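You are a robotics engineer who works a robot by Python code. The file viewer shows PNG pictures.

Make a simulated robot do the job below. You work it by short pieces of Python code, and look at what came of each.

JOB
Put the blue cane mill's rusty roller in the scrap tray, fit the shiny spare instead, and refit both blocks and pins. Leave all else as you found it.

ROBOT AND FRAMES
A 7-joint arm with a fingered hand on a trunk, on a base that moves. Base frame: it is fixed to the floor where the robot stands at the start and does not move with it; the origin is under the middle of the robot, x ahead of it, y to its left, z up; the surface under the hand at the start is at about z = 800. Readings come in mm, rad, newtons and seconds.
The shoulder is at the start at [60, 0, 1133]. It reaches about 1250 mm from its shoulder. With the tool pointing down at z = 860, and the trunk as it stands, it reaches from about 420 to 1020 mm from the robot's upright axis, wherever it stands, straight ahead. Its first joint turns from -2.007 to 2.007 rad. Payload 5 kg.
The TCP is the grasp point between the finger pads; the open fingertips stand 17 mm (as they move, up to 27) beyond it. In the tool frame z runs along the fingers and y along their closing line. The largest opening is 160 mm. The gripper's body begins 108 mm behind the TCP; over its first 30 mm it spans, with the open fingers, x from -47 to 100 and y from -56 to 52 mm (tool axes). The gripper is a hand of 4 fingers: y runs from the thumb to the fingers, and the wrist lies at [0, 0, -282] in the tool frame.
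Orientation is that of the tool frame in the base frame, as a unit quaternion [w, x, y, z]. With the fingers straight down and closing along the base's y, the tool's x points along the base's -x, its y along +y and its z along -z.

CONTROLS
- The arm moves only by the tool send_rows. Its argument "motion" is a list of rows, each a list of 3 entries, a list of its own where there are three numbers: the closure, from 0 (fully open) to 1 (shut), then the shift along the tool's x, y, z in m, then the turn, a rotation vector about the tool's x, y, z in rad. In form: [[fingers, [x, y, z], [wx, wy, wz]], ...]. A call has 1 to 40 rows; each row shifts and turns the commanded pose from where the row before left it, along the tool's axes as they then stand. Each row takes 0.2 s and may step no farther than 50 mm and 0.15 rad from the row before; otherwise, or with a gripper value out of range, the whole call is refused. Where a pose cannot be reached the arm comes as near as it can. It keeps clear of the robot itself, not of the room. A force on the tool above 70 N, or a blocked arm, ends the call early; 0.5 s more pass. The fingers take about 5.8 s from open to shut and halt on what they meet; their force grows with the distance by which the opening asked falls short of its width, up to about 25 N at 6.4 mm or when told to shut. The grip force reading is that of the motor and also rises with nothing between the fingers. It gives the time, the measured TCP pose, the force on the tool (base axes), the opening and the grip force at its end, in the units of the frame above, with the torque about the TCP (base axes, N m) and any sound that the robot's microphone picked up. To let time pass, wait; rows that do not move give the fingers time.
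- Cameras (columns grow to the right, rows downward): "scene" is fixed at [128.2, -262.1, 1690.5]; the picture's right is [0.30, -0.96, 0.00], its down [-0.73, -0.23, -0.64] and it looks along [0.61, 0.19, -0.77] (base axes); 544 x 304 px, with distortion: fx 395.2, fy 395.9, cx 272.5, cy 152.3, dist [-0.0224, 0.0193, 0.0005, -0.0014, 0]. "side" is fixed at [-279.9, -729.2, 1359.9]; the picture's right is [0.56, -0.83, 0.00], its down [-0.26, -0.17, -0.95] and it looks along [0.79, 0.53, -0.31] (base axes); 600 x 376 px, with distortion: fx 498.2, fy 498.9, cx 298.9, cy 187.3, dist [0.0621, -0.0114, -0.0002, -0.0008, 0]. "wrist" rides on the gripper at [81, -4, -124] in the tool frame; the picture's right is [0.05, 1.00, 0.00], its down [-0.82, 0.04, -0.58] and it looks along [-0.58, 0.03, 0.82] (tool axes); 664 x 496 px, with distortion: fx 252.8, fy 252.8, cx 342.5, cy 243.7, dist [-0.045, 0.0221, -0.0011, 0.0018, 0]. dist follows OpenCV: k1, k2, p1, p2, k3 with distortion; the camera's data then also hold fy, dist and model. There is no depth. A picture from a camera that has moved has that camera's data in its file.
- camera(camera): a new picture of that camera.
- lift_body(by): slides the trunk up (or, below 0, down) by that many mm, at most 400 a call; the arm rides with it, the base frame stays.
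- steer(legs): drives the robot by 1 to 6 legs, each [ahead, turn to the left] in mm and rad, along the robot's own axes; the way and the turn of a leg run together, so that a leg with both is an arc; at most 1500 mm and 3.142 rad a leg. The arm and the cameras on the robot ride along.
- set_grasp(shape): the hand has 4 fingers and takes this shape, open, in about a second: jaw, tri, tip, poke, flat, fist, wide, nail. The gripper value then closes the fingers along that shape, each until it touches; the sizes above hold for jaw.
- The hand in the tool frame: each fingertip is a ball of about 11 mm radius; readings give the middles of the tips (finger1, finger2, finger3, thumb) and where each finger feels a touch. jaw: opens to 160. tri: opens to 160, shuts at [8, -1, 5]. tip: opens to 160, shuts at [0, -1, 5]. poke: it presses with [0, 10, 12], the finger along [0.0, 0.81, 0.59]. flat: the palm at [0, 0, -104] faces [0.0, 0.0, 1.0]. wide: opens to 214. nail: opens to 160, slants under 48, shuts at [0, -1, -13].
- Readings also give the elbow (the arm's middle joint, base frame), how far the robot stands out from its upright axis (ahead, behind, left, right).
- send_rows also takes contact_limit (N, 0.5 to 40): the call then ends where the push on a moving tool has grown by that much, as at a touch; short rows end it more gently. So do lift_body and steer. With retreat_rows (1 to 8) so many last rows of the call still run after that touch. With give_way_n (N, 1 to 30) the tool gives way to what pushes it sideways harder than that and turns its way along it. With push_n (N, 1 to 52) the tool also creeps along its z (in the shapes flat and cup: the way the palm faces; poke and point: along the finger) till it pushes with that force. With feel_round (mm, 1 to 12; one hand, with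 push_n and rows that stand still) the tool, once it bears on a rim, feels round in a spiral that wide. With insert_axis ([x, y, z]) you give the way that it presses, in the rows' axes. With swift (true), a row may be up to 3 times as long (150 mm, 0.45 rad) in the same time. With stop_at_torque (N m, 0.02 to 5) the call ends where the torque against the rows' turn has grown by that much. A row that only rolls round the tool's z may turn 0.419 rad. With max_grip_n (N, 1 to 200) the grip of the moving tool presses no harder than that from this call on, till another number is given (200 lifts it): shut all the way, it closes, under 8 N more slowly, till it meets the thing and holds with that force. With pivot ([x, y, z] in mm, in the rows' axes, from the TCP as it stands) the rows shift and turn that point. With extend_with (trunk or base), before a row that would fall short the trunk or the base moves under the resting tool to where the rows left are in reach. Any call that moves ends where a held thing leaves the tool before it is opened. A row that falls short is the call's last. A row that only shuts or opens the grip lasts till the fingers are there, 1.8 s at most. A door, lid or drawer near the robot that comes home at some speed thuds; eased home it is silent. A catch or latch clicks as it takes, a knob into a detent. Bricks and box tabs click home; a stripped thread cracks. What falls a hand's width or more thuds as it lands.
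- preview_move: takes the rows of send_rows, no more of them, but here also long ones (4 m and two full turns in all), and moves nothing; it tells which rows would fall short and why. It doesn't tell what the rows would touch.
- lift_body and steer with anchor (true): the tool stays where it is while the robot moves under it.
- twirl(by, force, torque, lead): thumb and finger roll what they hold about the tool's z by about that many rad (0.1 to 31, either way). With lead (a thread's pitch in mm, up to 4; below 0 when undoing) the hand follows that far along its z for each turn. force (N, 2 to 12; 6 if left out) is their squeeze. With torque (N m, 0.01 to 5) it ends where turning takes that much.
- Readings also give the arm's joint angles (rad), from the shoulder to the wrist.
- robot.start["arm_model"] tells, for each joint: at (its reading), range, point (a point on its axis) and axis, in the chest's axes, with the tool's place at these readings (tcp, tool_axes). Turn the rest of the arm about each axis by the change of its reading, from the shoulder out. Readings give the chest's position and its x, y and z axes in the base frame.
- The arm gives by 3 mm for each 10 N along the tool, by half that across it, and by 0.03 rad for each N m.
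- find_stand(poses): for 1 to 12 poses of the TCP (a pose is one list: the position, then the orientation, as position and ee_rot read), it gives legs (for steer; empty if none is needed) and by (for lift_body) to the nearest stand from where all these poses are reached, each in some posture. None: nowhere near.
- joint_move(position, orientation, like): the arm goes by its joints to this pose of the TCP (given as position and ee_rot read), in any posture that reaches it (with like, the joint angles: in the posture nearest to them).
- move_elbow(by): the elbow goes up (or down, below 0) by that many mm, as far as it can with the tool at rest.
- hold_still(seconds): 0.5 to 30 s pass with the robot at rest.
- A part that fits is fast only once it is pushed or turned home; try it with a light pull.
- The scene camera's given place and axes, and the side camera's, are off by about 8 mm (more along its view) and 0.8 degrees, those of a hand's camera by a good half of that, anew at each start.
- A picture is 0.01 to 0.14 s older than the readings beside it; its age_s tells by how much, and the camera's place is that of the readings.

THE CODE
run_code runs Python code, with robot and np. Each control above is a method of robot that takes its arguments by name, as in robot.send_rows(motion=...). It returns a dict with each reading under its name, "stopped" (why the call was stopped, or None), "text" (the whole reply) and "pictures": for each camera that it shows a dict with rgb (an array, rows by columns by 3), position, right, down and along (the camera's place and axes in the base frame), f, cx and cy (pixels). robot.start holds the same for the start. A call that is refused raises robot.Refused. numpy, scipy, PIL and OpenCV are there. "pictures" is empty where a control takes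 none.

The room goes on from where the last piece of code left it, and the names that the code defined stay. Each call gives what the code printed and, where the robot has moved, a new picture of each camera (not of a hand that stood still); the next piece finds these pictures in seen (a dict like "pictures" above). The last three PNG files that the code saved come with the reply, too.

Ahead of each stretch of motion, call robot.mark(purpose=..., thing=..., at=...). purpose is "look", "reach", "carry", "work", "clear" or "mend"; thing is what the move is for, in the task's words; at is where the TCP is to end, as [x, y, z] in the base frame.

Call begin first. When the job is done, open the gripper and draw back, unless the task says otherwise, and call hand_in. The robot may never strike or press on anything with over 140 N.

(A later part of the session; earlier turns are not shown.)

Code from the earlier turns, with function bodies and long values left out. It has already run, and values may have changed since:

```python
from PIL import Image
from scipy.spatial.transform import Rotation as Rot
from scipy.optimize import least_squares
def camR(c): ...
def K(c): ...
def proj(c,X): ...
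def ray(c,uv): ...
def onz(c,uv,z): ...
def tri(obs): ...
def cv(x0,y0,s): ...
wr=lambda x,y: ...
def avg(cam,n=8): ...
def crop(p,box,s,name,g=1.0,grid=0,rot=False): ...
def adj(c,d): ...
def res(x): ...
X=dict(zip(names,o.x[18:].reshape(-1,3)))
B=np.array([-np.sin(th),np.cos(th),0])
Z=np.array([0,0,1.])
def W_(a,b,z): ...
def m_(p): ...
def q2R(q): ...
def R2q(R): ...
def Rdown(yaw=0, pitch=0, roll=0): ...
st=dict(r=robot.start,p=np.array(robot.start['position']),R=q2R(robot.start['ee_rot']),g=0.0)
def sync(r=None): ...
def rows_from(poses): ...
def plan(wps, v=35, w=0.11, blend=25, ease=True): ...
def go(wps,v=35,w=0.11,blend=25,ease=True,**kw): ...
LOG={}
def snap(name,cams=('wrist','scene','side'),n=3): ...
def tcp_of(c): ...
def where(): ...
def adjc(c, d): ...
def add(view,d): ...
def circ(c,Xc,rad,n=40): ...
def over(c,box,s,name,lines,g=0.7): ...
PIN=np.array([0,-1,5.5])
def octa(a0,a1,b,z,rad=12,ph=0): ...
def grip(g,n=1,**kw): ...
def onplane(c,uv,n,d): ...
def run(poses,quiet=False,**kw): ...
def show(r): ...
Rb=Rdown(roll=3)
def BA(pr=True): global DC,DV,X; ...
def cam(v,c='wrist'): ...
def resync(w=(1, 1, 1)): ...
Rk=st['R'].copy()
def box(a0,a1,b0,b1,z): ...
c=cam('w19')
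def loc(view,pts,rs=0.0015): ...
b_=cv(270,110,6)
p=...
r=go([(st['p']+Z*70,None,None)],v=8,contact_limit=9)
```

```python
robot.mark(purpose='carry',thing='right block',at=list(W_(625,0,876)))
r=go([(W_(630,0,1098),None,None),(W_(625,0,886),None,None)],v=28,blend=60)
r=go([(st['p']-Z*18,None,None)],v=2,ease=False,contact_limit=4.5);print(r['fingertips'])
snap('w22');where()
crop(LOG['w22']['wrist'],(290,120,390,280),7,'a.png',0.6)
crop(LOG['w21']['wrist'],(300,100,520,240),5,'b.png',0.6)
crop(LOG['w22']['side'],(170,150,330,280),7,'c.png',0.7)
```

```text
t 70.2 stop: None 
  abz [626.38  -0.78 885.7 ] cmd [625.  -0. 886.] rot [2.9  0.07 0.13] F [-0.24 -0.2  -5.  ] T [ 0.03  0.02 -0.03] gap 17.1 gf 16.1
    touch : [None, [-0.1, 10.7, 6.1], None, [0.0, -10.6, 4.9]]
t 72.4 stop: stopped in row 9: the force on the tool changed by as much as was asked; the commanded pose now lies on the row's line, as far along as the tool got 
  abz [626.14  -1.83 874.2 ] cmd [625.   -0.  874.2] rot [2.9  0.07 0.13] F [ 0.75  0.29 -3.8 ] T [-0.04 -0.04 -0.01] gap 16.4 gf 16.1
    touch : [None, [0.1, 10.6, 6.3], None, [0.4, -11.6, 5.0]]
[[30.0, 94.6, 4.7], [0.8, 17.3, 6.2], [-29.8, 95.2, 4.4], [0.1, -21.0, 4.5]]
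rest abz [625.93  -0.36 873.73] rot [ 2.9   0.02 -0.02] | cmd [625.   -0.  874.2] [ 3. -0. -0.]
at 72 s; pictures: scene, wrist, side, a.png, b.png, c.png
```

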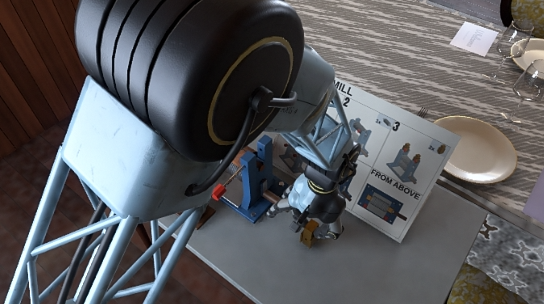

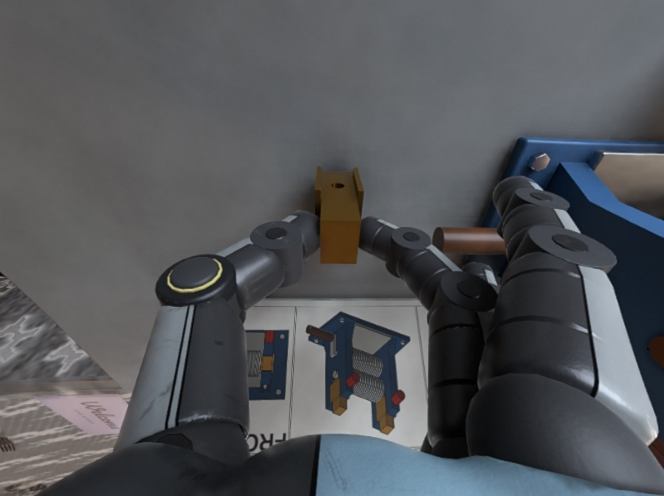

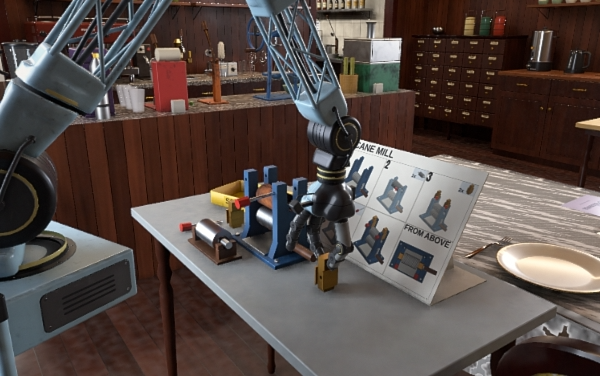

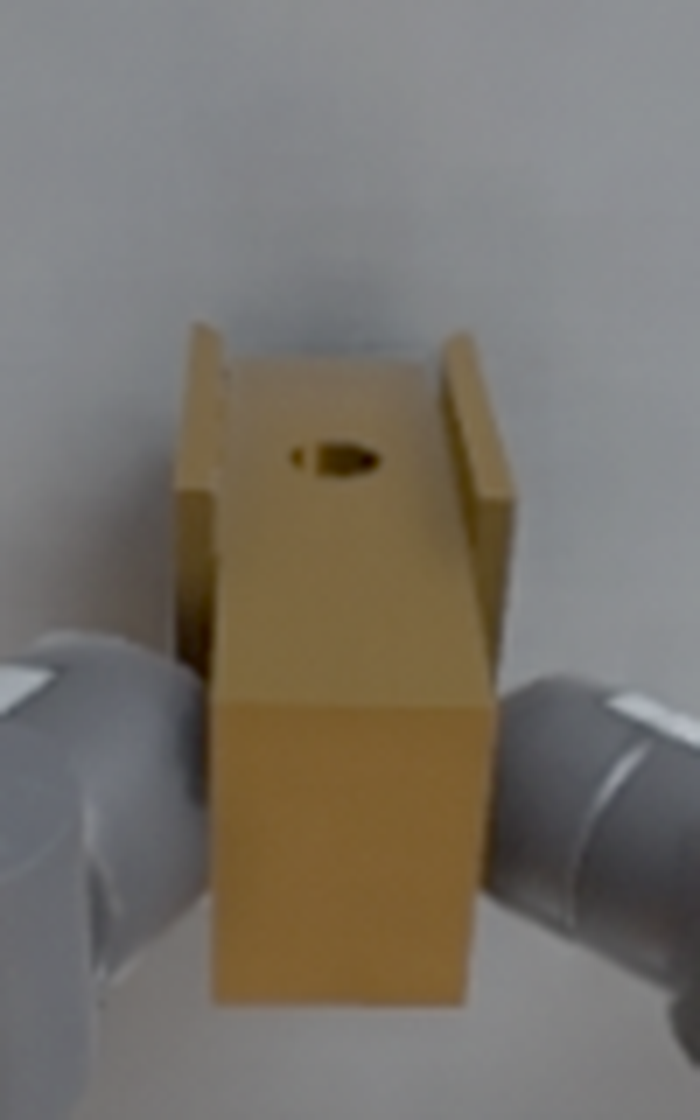

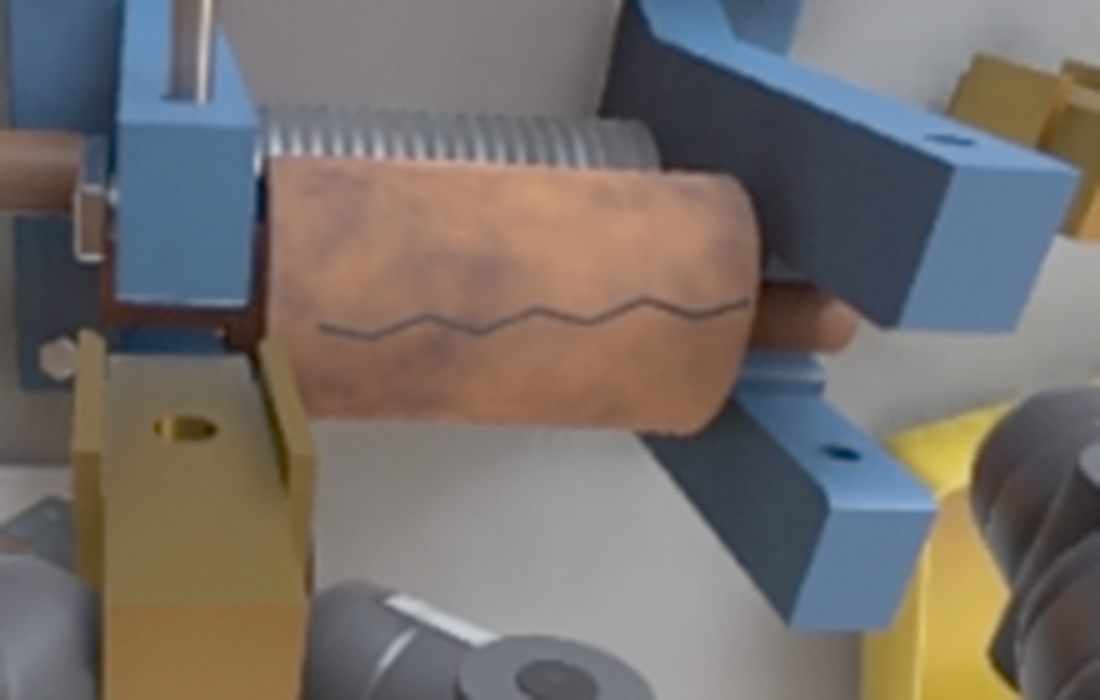

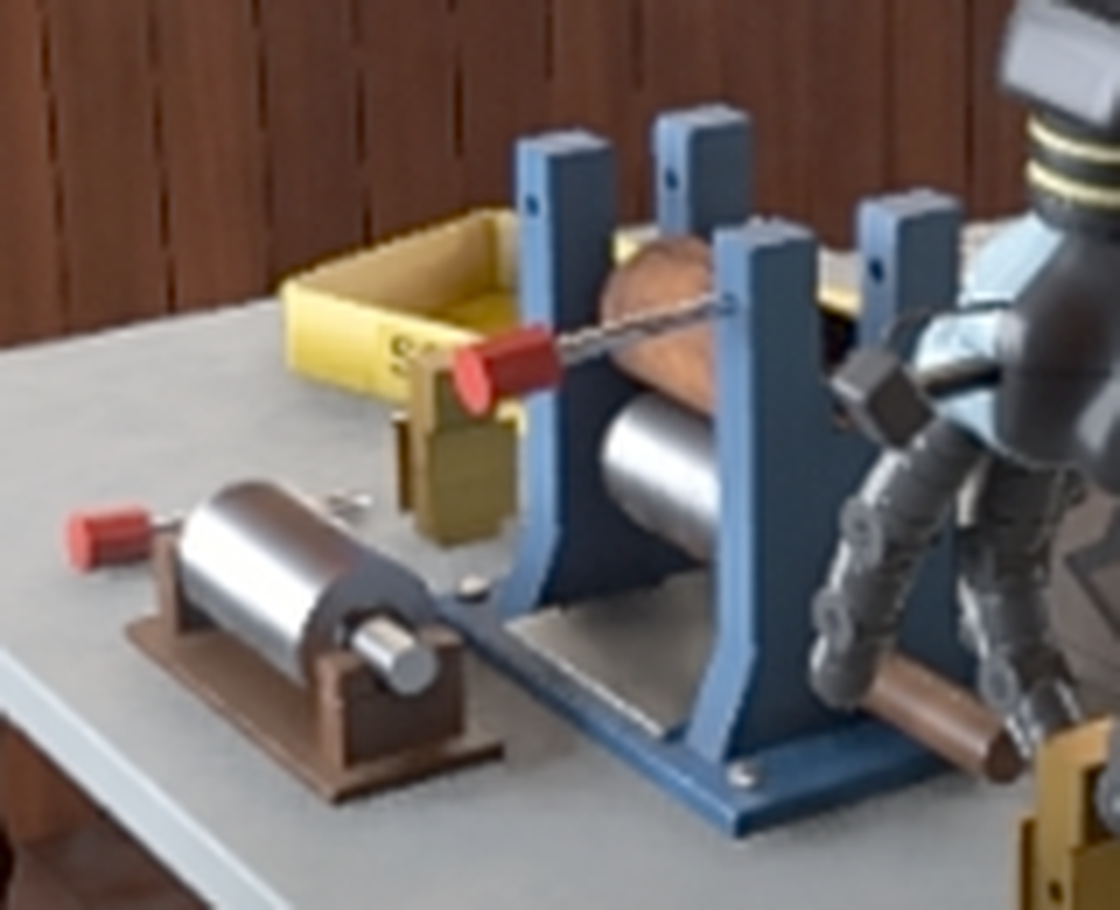

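```python
b_=cv(300,100,5)
loc('w21',[(W_(608,171.1,1001.7),b_(120,121)),(W_(608,192.7,1001.7),b_(257,126)),(W_(608,308.9,1001.7),b_(952,166)),(W_(608,330.4,1001.7),b_(1079,172)),(W_(697.1,308.9,1001.7),b_(790,629)),(W_(697.1,330.4,1001.7),b_(888,630)),(X['boltBR'],b_(58,358))])
def cyl(c,p0,p1,rad,col=(0,255,0)):
    d=(p1-p0)/np.linalg.norm(p1-p0);u=c['position']-p0;u=u-d*(u@d);L=np.linalg.norm(u);u/=L;v=np.cross(d,u);t=np.linspace(0,2*np.pi,50)
    ring=rad*(np.outer(np.cos(t),u)+np.outer(np.sin(t),v));al=np.arccos(rad/L)
    return [(p0+ring,col),(p1+ring,col)]+[(np.linspace(p0,p1,8)+rad*(np.cos(al)*u+s*np.sin(al)*v),col) for s in(1,-1)]
def roller(c,ctr,d=B,rb=30,hb=50,ha=82,ra=9): return cyl(c,ctr-d*hb,ctr+d*hb,rb)+cyl(c,ctr-d*ha,ctr+d*ha,ra,(255,255,0))
c=cam('w21');over(c,(300,100,520,240),5,'a.png',roller(c,W_(652.6,250.8,936)))
c=cam('w3');i1=over(c,(155,0,405,120),4.5,'b.png',roller(c,W_(511,327.5,845)))
c=cam('w1');i2=over(c,(365,35,545,125),6,'b.png',roller(c,W_(511,327.5,845)))
Wd=Image.new('RGB',(1125,1080));Wd.paste(i1,(0,0));Wd.paste(i2,(0,540));Wd.save('b.png')
c=cam('w11');crop(c,(385,130,575,270),6,'c.png',0.8)
```

```text
w21 loc [ 653.03  181.83 1091.53] [ 2.87 -0.14  0.12] rms px 0.35474782143154665
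at 72 s; pictures: a.png, b.png, c.png
```

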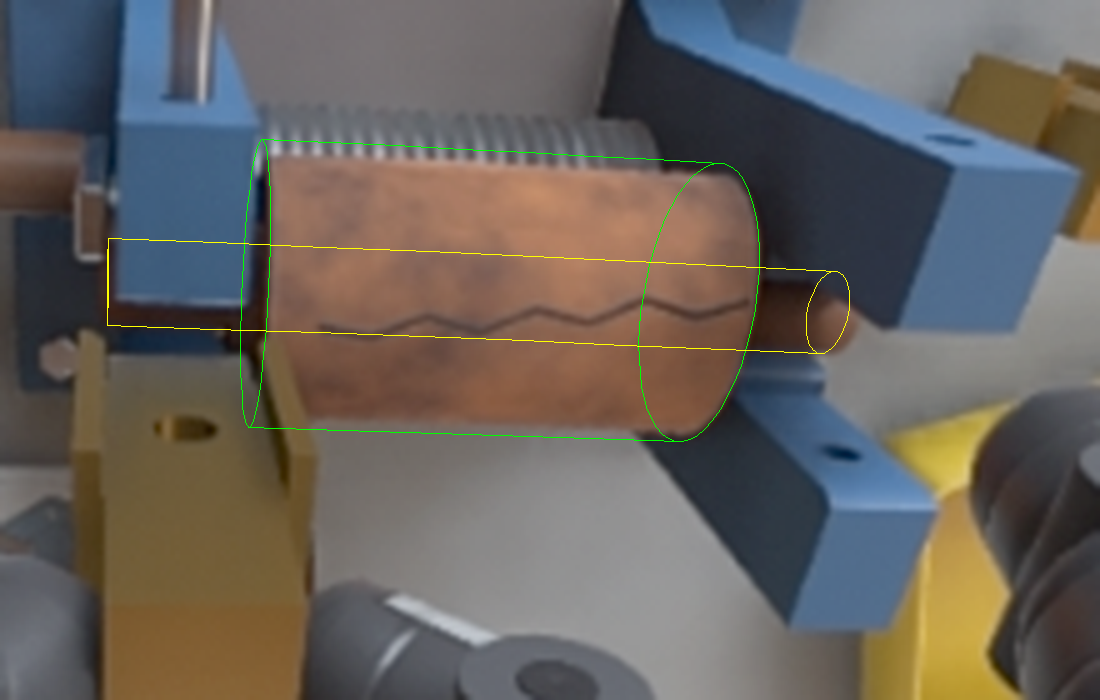

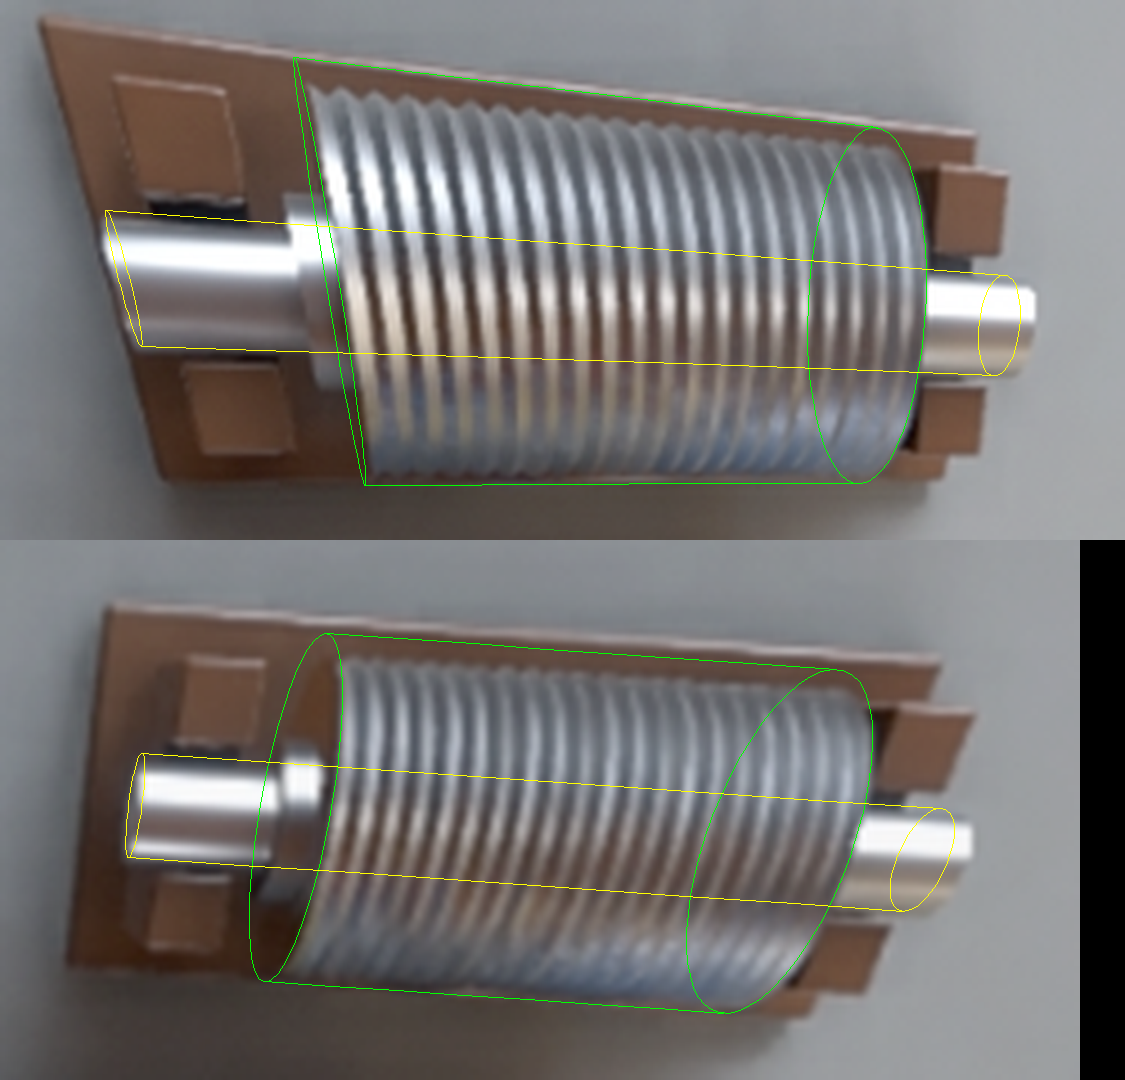

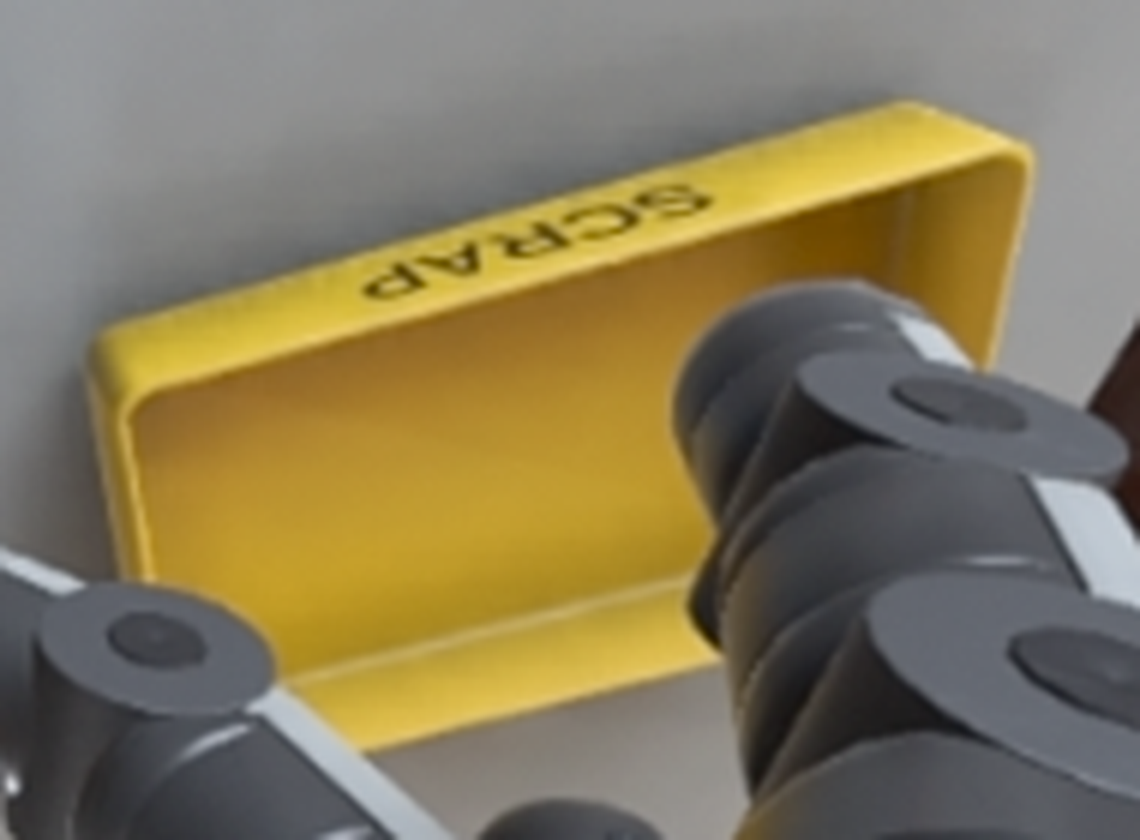

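```python
c=cam('w11');a_=cv(385,130,6)
print(m_(onz(c,a_(88,338),804)),m_(onz(c,a_(912,97),804)),m_(onz(c,a_(120,400),844)),m_(onz(c,a_(1038,145),844)))
c=cam('w9');T=[onz(c,uv,844) for uv in [(410,198),(576,161),(556,246)]];print(m_(np.array(T)),m_((T[0]+T[2])/2))
st['p']=W_(625.7,-0.7,874.2);blockR_lay=st['p'].copy()
robot.mark(purpose='clear',thing='right block',at=list(st['p']+Z*60))
r=run([(st['p'],Rb,0.86),(st['p'],Rb,0.82),(st['p'],Rb,0.78)])
snap('w23',('wrist',))
Rr=Rdown(yaw=-90)
robot.mark(purpose='reach',thing='rusty roller',at=list(W_(654,251,931)))
r=go([(W_(625,-1,950),Rb,0.68),(W_(625,30,1055),Rdown(yaw=-20),0.5),(W_(654,251,1040),Rr,0.2)],v=32,w=0.14,blend=60)
r=robot.set_grasp(shape='jaw');st.update(r=r,g=0);show(r);print(r['fingertips'],r['joint angles'])
snap('w24');where()
c=cam('w24')
posts=[box(a0,a1,b0,b1,1001.7) for a0,a1 in((608,635.3),(669.8,697.1)) for b0,b1 in ((171.1,192.7),(308.9,330.4))]
over(c,(250,50,430,290),4.5,'a.png',roller(c,W_(653.2,250.8,936),rb=27,ha=83.5,ra=8.5)+posts)
```

```text
[738.23 442.49 804.  ] [660.42 663.25 804.  ] [739.52 441.88 844.  ] [662.07 669.51 844.  ]
[[721.32 438.05 844.  ]
 [658.25 667.12 844.  ]
 [806.49 723.21 844.  ]] [763.91 580.63 844.  ]
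t 74.2 stop: None 
  abz [626.11  -1.74 874.9 ] cmd [625.7  -0.7 874.2] rot [2.9  0.07 0.13] F [0.24 0.2  0.4 ] T [-0.02 -0.01  0.03] gap 35.2 gf 0.1
    mean force : [ 0.18  0.13 -0.25]
t 78.2 stop: None 
  abz [ 652.38  251.28 1039.  ] cmd [ 654.  251. 1040.] rot [ -0.02   0.13 -89.94] F [-0.39  0.17  0.3 ] T [-0.02  0.02 -0.03] gap 104.2 gf 0.0
t 79.1 stop: None 
  abz [ 652.32  251.15 1039.  ] cmd [ 654.  251. 1040.] rot [ -0.02   0.13 -89.78] F [ 0.37 -0.4   0.  ] T [-0.01 -0.03 -0.02] gap 158.3 gf 0.1
[[29.4, 91.9, 5.7], [0.5, 89.7, 5.8], [-29.8, 92.2, 6.1], [-0.1, -90.0, 4.1]] [-0.045, 0.431, -0.059, 1.798, 0.033, 0.916, 0.333]
rest abz [ 653.5   250.81 1039.61] rot [ -0.09   0.28 -89.87] | cmd [ 654.  251. 1040.] [  0.   0. -90.]
at 79 s; pictures: scene, wrist, side, a.png
```

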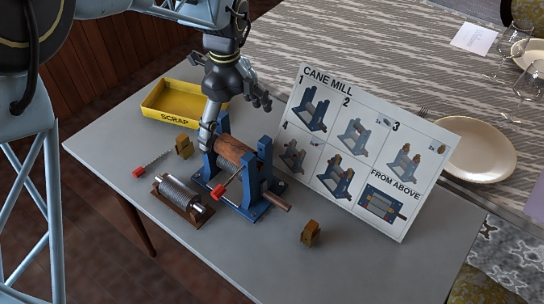

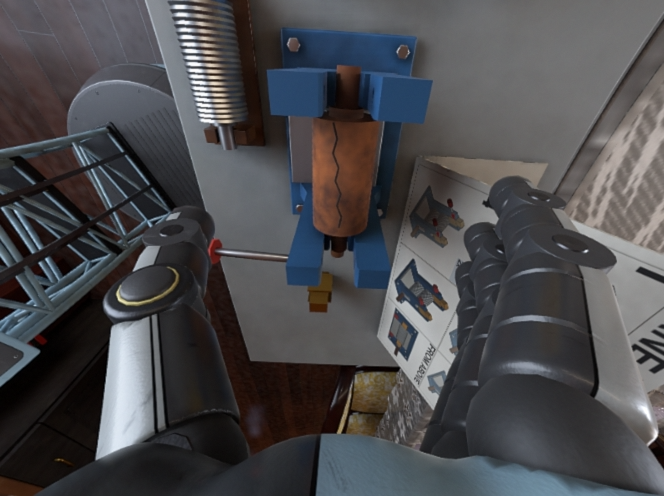

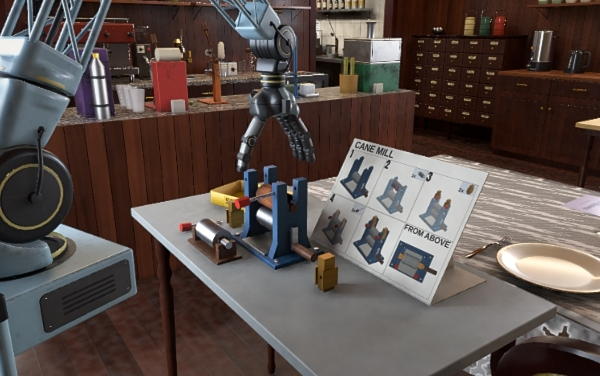

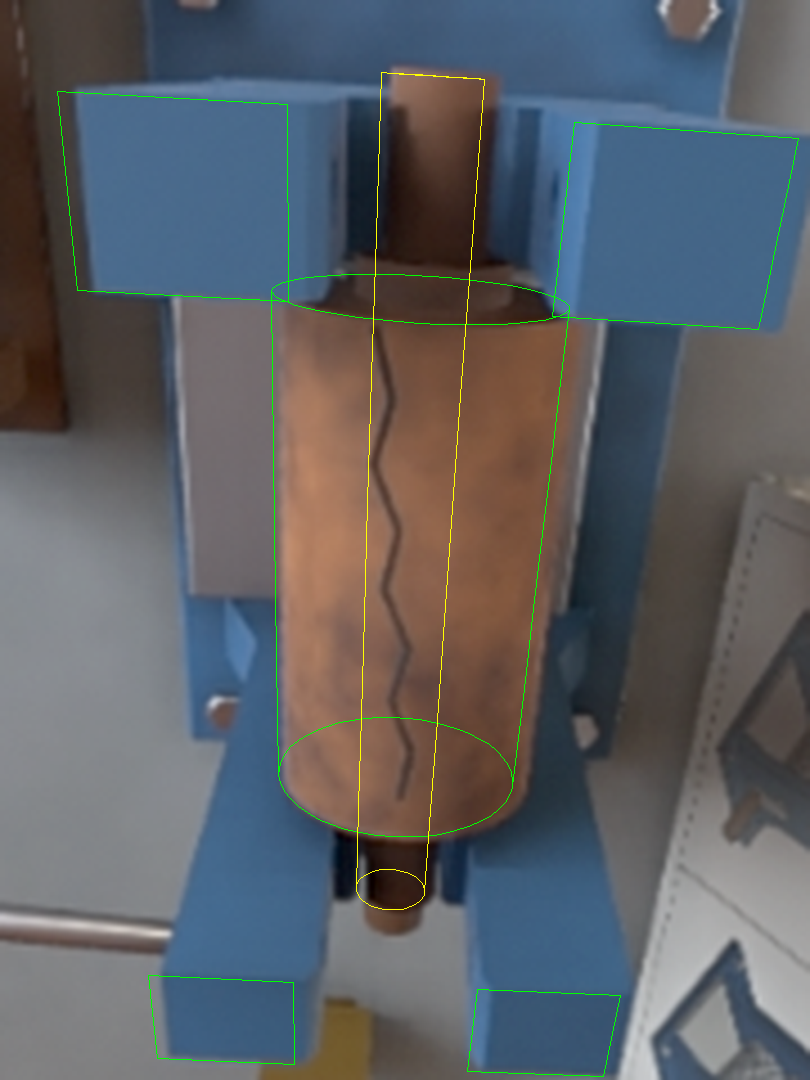

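```python
st['p']=W_(653,251,1039.5)
r=go([(W_(656,250.8,990),Rr,0.35),(W_(656,250.8,932),Rr,0.55)],v=13)
snap('w25',('wrist',));where()
r=grip(1.0,3,max_grip_n=200)
roll_home=st['p'].copy()
snap('w26');where()
```

```text
t 81.8 stop: None 
  abz [656.16 251.77 932.1 ] cmd [656.  250.8 932. ] rot [ -0.02   0.13 -89.78] F [-0.59 -0.98 -0.1 ] T [ 0.02 -0.02  0.04] gap 69.1 gf 0.0
rest abz [658.05 250.33 931.58] rot [ -0.18   0.28 -89.84] | cmd [656.  250.8 932. ] [  0.   0. -90.]
t 83.8 stop: None 
  abz [655.88 251.66 931.6 ] cmd [656.  250.8 932. ] rot [ -0.02   0.13 -89.78] F [-1.23 -0.15 -0.3 ] T [-0.04 -0.    0.03] gap 48.4 gf 24.2
    mean force : [ 0.02  0.11 -0.04]
    touch : [[30.1, 25.6, 5.2], [0.0, 25.2, 4.2], [-30.0, 25.3, 4.4], [0.5, -29.1, 3.2]]
[[29.8, 33.2, 5.6], [0.5, 33.8, 6.1], [-29.8, 33.3, 5.7], [0.0, -38.0, 3.8]]
rest abz [657.82 250.21 931.09] rot [ -0.18   0.27 -89.81] | cmd [656.  250.8 932. ] [  0.   0. -90.]
at 84 s; pictures: scene, wrist, side
```

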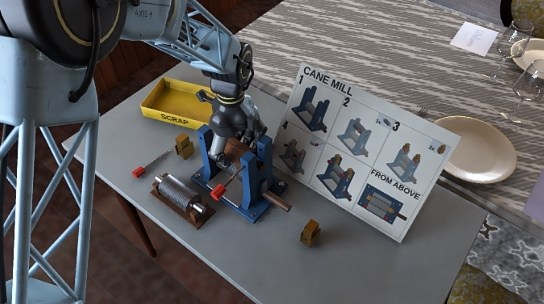

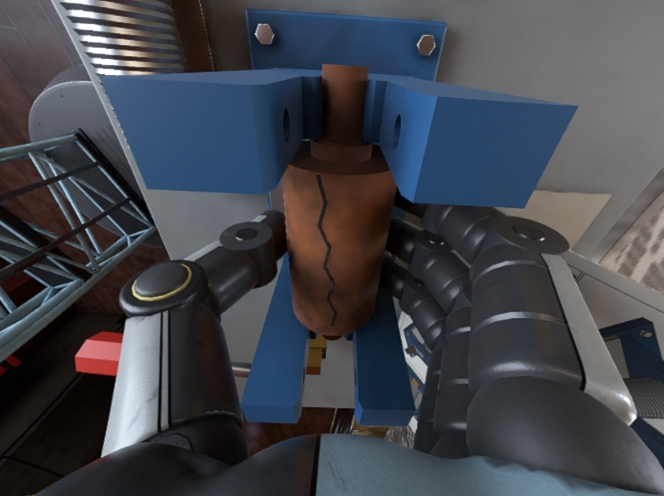

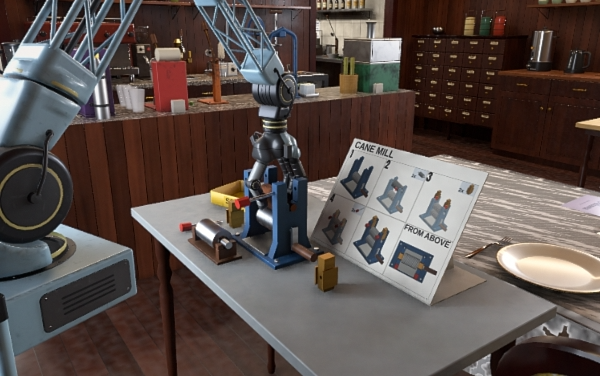

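```python
robot.mark(purpose='carry',thing='rusty roller',at=list(W_(772,580,830)))
r=go([(st['p']+Z*105,None,None)],v=9);print(r['fingertips'])
snap('w27');where()
c=cam('w27','scene')
crop(c,(130,65,240,140),9,'a.png',0.8)
i1=crop(LOG['w26']['wrist'],(260,40,430,360),3,'b.png',0.7);i2=crop(LOG['w27']['wrist'],(260,40,430,360),3,'b.png',0.7)
def side_by(ims,name):
    Wd=Image.new('RGB',(sum(i.width for i in ims),max(i.height for i in ims)));x=0
    for i in ims: Wd.paste(i,(x,0));x+=i.width
    Wd.save(name)
side_by([i1,i2],'b.png')
```

```text
t 87.0 stop: None 
  abz [ 656.54  251.06 1036.7 ] cmd [ 656.   250.8 1037. ] rot [ -0.02   0.13 -89.78] F [ 0.6  -0.73 -7.8 ] T [ 0.    0.02 -0.03] gap 47.9 gf 24.7
    touch : [[30.1, 25.0, 5.1], [0.1, 25.2, 5.0], [-31.1, 25.4, 5.8], [0.7, -29.4, 3.0]]
[[29.8, 33.2, 5.6], [0.5, 33.8, 6.1], [-30.2, 32.8, 6.8], [0.0, -38.0, 3.8]]
rest abz [ 657.07  251.   1038.38] rot [ -0.03   0.05 -89.79] | cmd [ 656.   250.8 1037. ] [  0.   0. -90.]
at 87 s; pictures: scene, wrist, side, a.png, b.png
```

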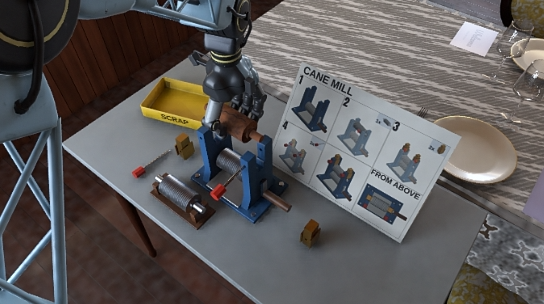

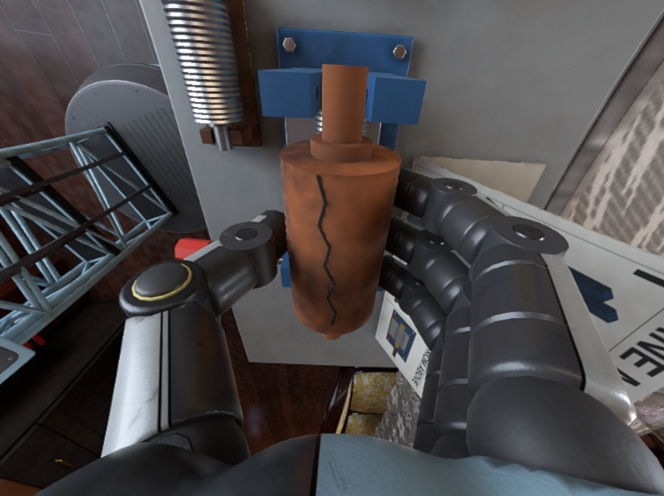

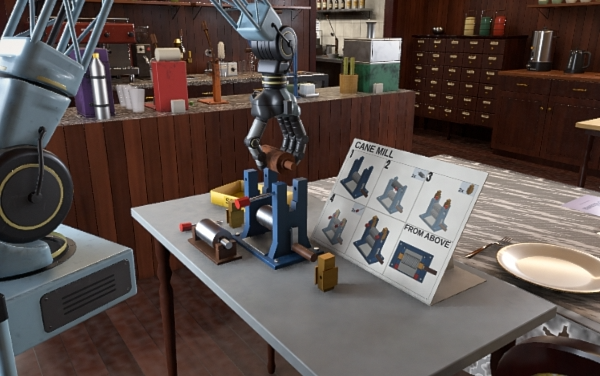

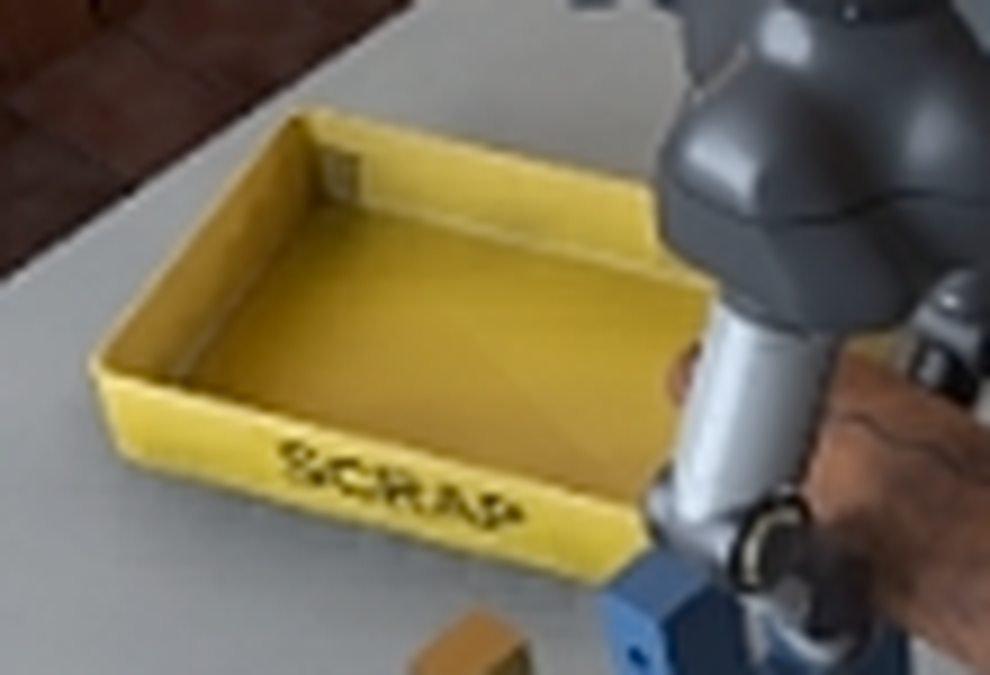

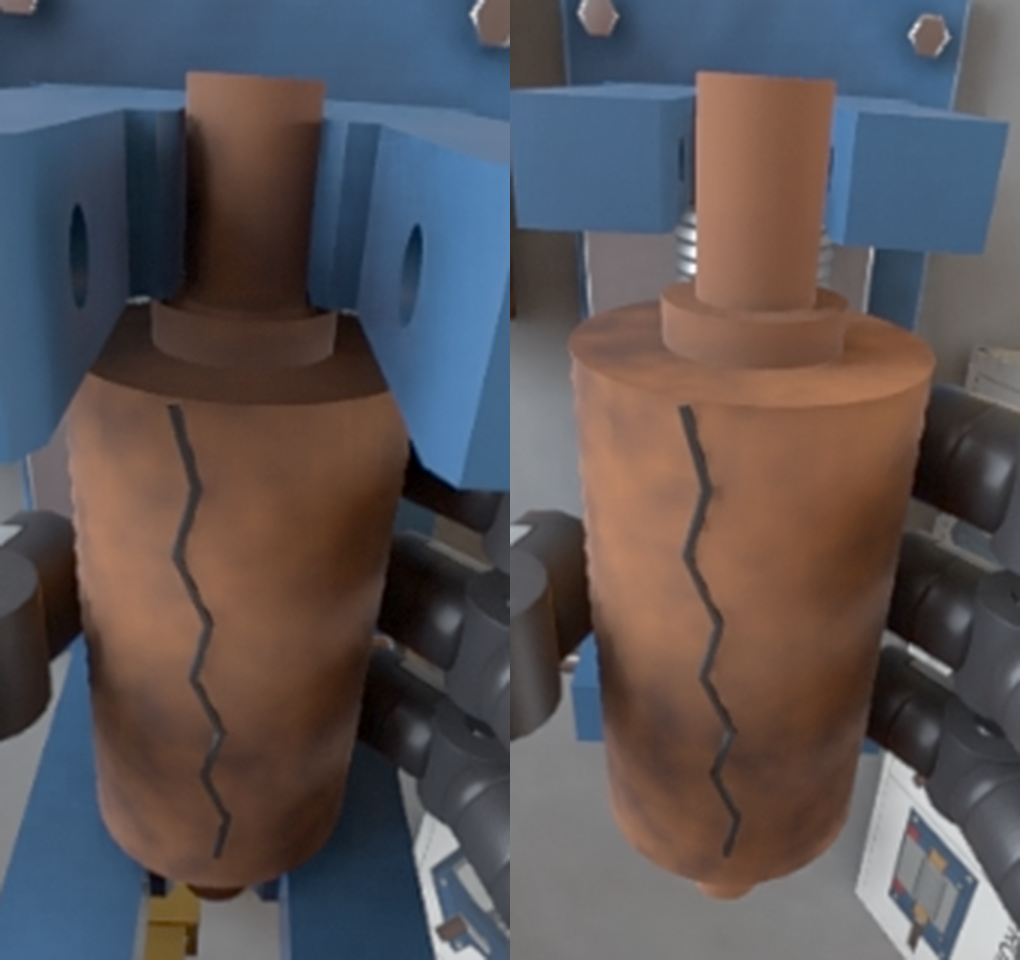

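```python
c=cam('w27');p,R=tcp_of(LOG['w27']['wrist'])
def tl(uv,x): return R.T@(onplane(c,uv,R[:,0],p@R[:,0]+x)-p)
print('thumb MCP',[tl(uv,15) for uv in [(119,295),(205,275),(165,260),(160,312)]])
print('thumb IP',[tl(uv,13) for uv in [(219,240),(272,232),(246,222)]])
print('f1 DIP',[tl(uv,41) for uv in [(430,184),(477,190),(453,179)]])
print('f1 PIP',[tl(uv,43) for uv in [(488,226),(569,246),(525,217)]])
cs=cam('w27','scene');a_=cv(130,65,9)
print(m_(tri([(cs,a_(90,368)),(cam('w9'),(576,161)),(cam('w11'),cv(385,130,6)(1036,148)),(cam('w3'),(502,192))])[0]))
print(m_(tri([(cs,a_(300,104)),(cam('w9'),(556,246)),(cam('w3'),(491,256))])[0]))
print([m_(onz(cam('w3'),uv,844)) for uv in [(388,308),(491,256)]],m_(onz(cam('w12'),(368,382),844)))
Rt=Rdown(yaw=-71)
pl=plan([(W_(715,470,1050),Rdown(yaw=-78),None),(W_(776,580,950),Rt,None),(W_(776,580,830),Rt,None)],v=30,blend=60)
print(robot.preview_move(motion=rows_from(pl))['text'])
```

```text
thumb MCP [array([ 15.  , -76.97, -64.54]), array([ 15.  , -52.1 , -52.78]), array([ 15.  , -72.02, -44.97]), array([ 15.  , -59.  , -71.05])]
thumb IP [array([ 13.  , -57.38, -26.56]), array([ 13.  , -34.17, -17.81]), array([ 13.  , -49.84,  -9.27])]
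f1 DIP [array([ 41.  ,  39.77, -15.04]), array([ 41.  ,  60.07, -19.16]), array([41.  , 53.57, -6.87])]
f1 PIP [array([ 43.  ,  47.19, -54.31]), array([ 43.  ,  67.61, -64.12]), array([ 43.  ,  64.55, -46.74])]
[658.26 658.07 853.97]
[794.02 699.86 861.77]
[array([882.09, 490.21, 844.  ]), array([816.65, 729.96, 844.  ])] [878.75 486.52 844.  ]
every row is in reach
fingertips at the last pose, as now bent (base frame): [[965.0, 293.0, 823.0], [964.0, 263.0, 824.0], [963.0, 233.0, 823.0], [893.0, 265.0, 826.0]]
at 87 s; pictures: scene, wrist, side
```

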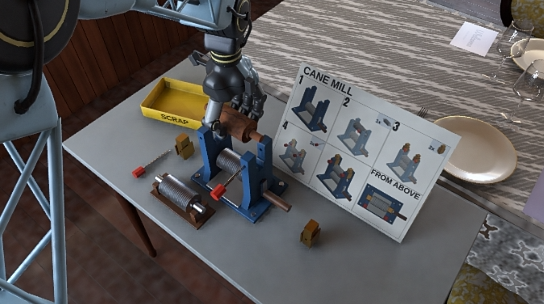

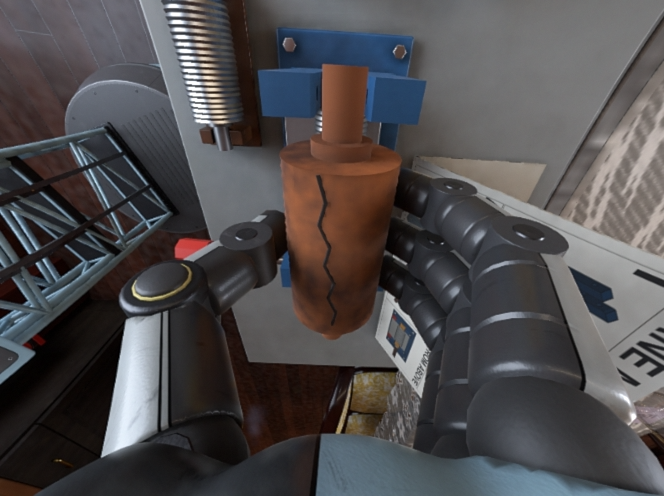

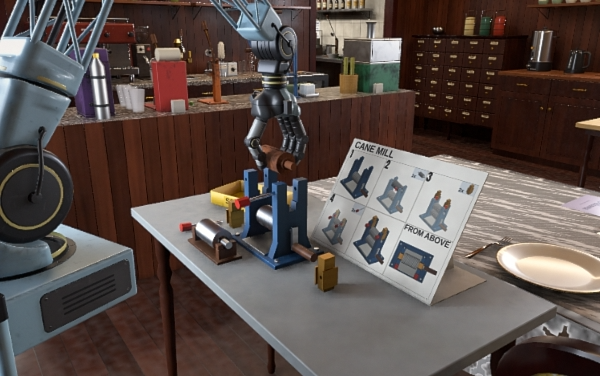

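```python
r=go([(W_(672,370,1050),Rdown(yaw=-86),None),(W_(768,575,1030),Rt,None),(W_(771,577,895),Rt,None)],v=30,blend=70)
snap('w28');where()
c=cam('w28')
ctr=W_(771,577,847);u=Rt[:,0];v=Rt[:,1]
over(c,(130,0,560,400),2.4,'a.png',[np.linspace(ctr+u*118*s1+v*77*t1,ctr+u*118*s2+v*77*t2,9) for s1,t1,s2,t2 in[(1,1,1,-1),(1,-1,-1,-1),(-1,-1,-1,1),(-1,1,1,1)]])
```

```text
t 91.2 stop: None 
  abz [770.85 578.04 894.3 ] cmd [771. 577. 895.] rot [  0.04  -0.24 -71.11] F [-0.15 -0.17 -8.5 ] T [ 0.   -0.01  0.04] gap 48.0 gf 24.6
    touch : [[30.1, 24.8, 5.2], [-0.1, 24.9, 5.2], [-29.8, 25.3, 4.9], [-0.1, -29.4, 3.5]]
rest abz [771.51 577.94 893.98] rot [ -0.03  -0.14 -71.26] | cmd [771. 577. 895.] [  0.   0. -71.]
at 91 s; pictures: scene, wrist, side, a.png
```

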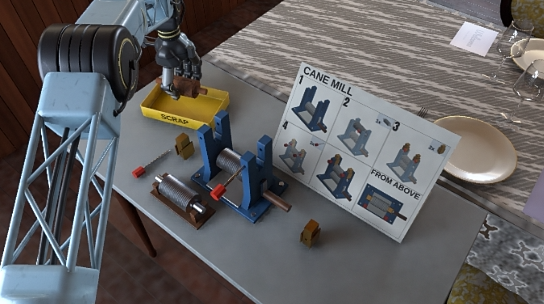

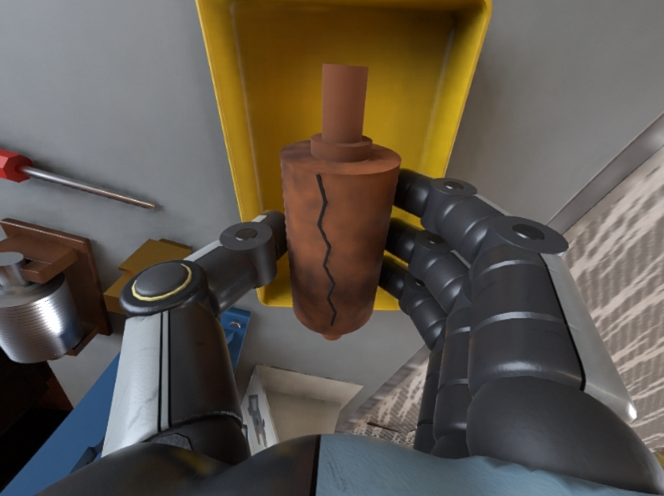

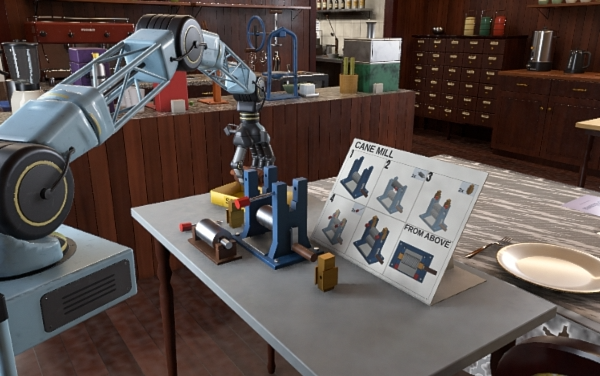

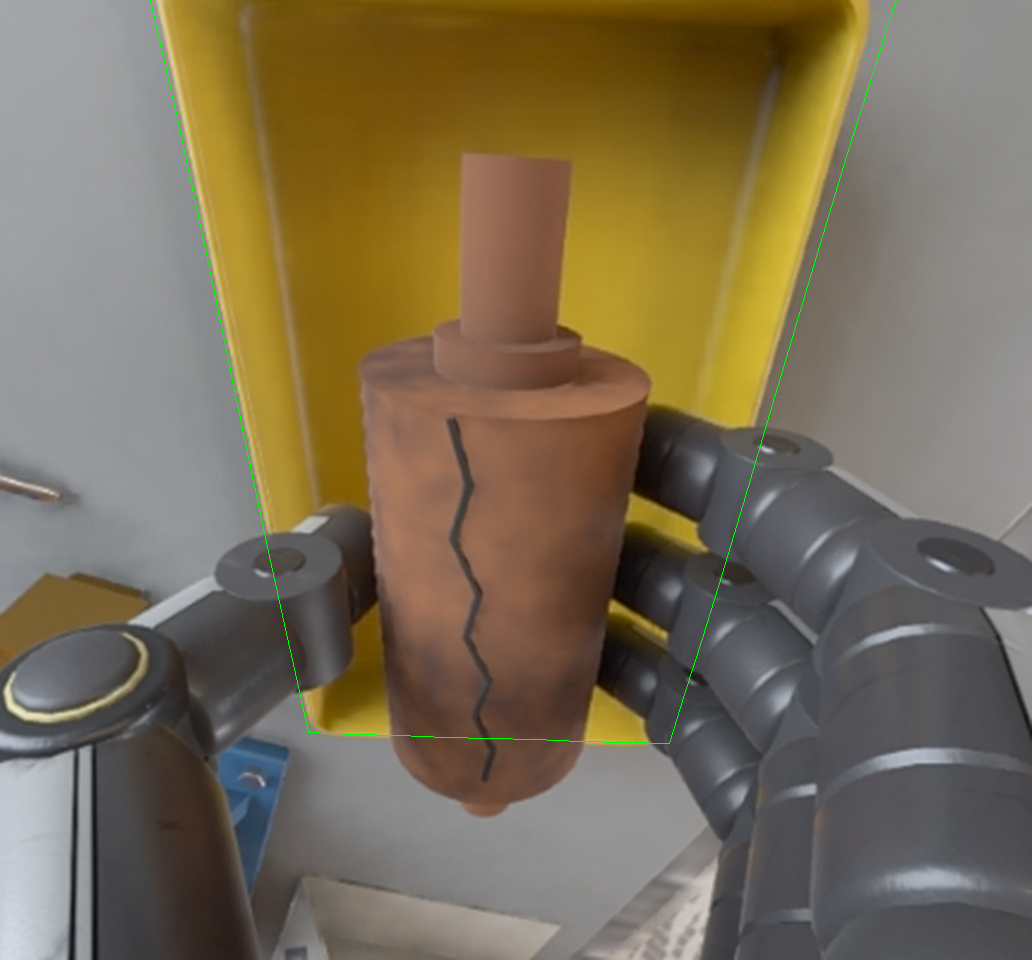

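```python
r=go([(W_(769.3,576.4,840),Rt,None)],v=14)
r=go([(st['p']-Z*20,None,None)],v=2,ease=False,contact_limit=7)
snap('w29',('wrist',));where()
```

```text
t 92.7 stop: None 
  abz [768.52 578.54 840.1 ] cmd [769.3 576.4 840. ] rot [ -0.05  -0.38 -71.11] F [-0.41 -0.05 -8.7 ] T [-0.01  0.02  0.02] gap 48.0 gf 24.8
    touch : [[30.5, 25.3, 4.6], [-0.3, 25.0, 5.4], [-29.7, 24.3, 5.0], [0.2, -29.3, 2.7]]
t 94.9 stop: stopped in row 9: the force on the tool changed by as much as was asked; the commanded pose now lies on the row's line, as far along as the tool got 
  abz [767.73 578.34 828.2 ] cmd [769.3 576.4 828.2] rot [  0.04  -0.24 -71.11] F [ 0.52  0.31 -6.5 ] T [ 0.1  -0.01 -0.04] gap 48.0 gf 25.5
    touch : [[30.1, 25.1, 5.0], [-0.9, 25.4, 6.0], [-30.2, 24.9, 5.3], [0.9, -29.2, 3.1]]
rest abz [769.9  578.04 828.11] rot [  0.15  -0.1  -71.27] | cmd [769.3 576.4 828.2] [  0.   0. -71.]
at 95 s; pictures: scene, wrist, side
```

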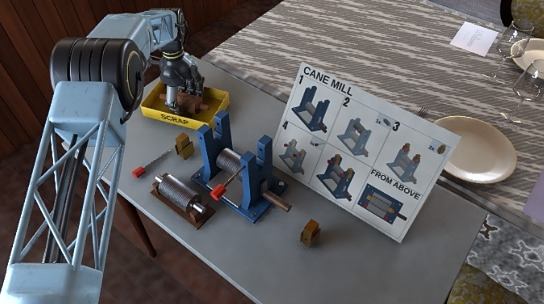

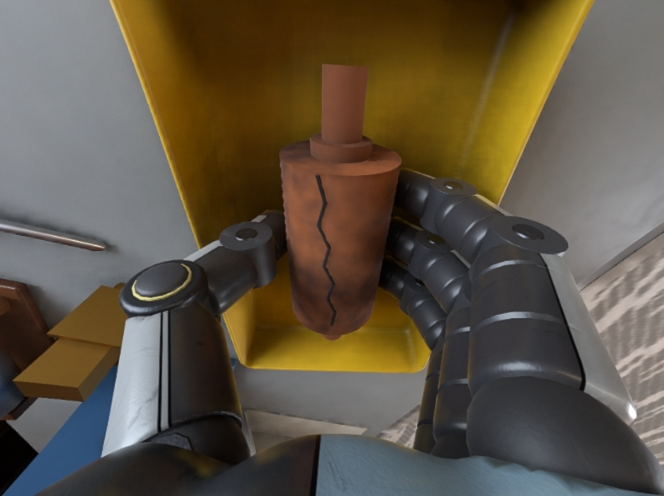

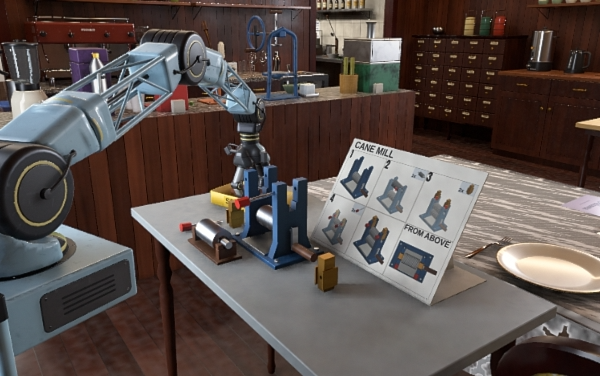

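```python
robot.mark(purpose='clear',thing='rusty roller',at=list(st['p']+Z*100))
q=st['p']-Z*0.8
r=run([(q,Rt,0.68),(q,Rt,0.64),(q,Rt,0.60)])
resync()
robot.mark(purpose='reach',thing='shiny spare roller',at=list(W_(515,329,841)))
r=go([(W_(769,577,940),Rt,0.59),(W_(508,500,940),Rr,0.57),(W_(513,329,912),Rr,0.57)],v=34,blend=50)
snap('w30');where()
c=cam('w30')
over(c,(250,30,440,300),4,'a.png',roller(c,W_(514.6,329,845),rb=27,ha=83.5,ra=8.5))
```

```text
t 96.5 stop: None 
  abz [766.7  576.56 829.  ] cmd [769.3 576.4 827.4] rot [  0.02  -0.12 -70.62] F [ 0.35 -0.08  0.  ] T [0. 0. 0.] gap 63.3 gf 0.1
    mean force : [ 0.11 -0.15 -0.23]
est [768.26 576.33 828.  ]
t 100.9 stop: None 
  abz [513.31 330.08 911.8 ] cmd [513. 329. 912.] rot [  0.02  -0.13 -89.94] F [-0.26  0.12 -0.6 ] T [-0.01 -0.    0.  ] gap 67.3 gf 0.0
rest abz [514.62 328.97 910.43] rot [  0.19  -0.09 -90.04] | cmd [513. 329. 912.] [  0.   0. -90.]
at 101 s; pictures: scene, wrist, side, a.png
```

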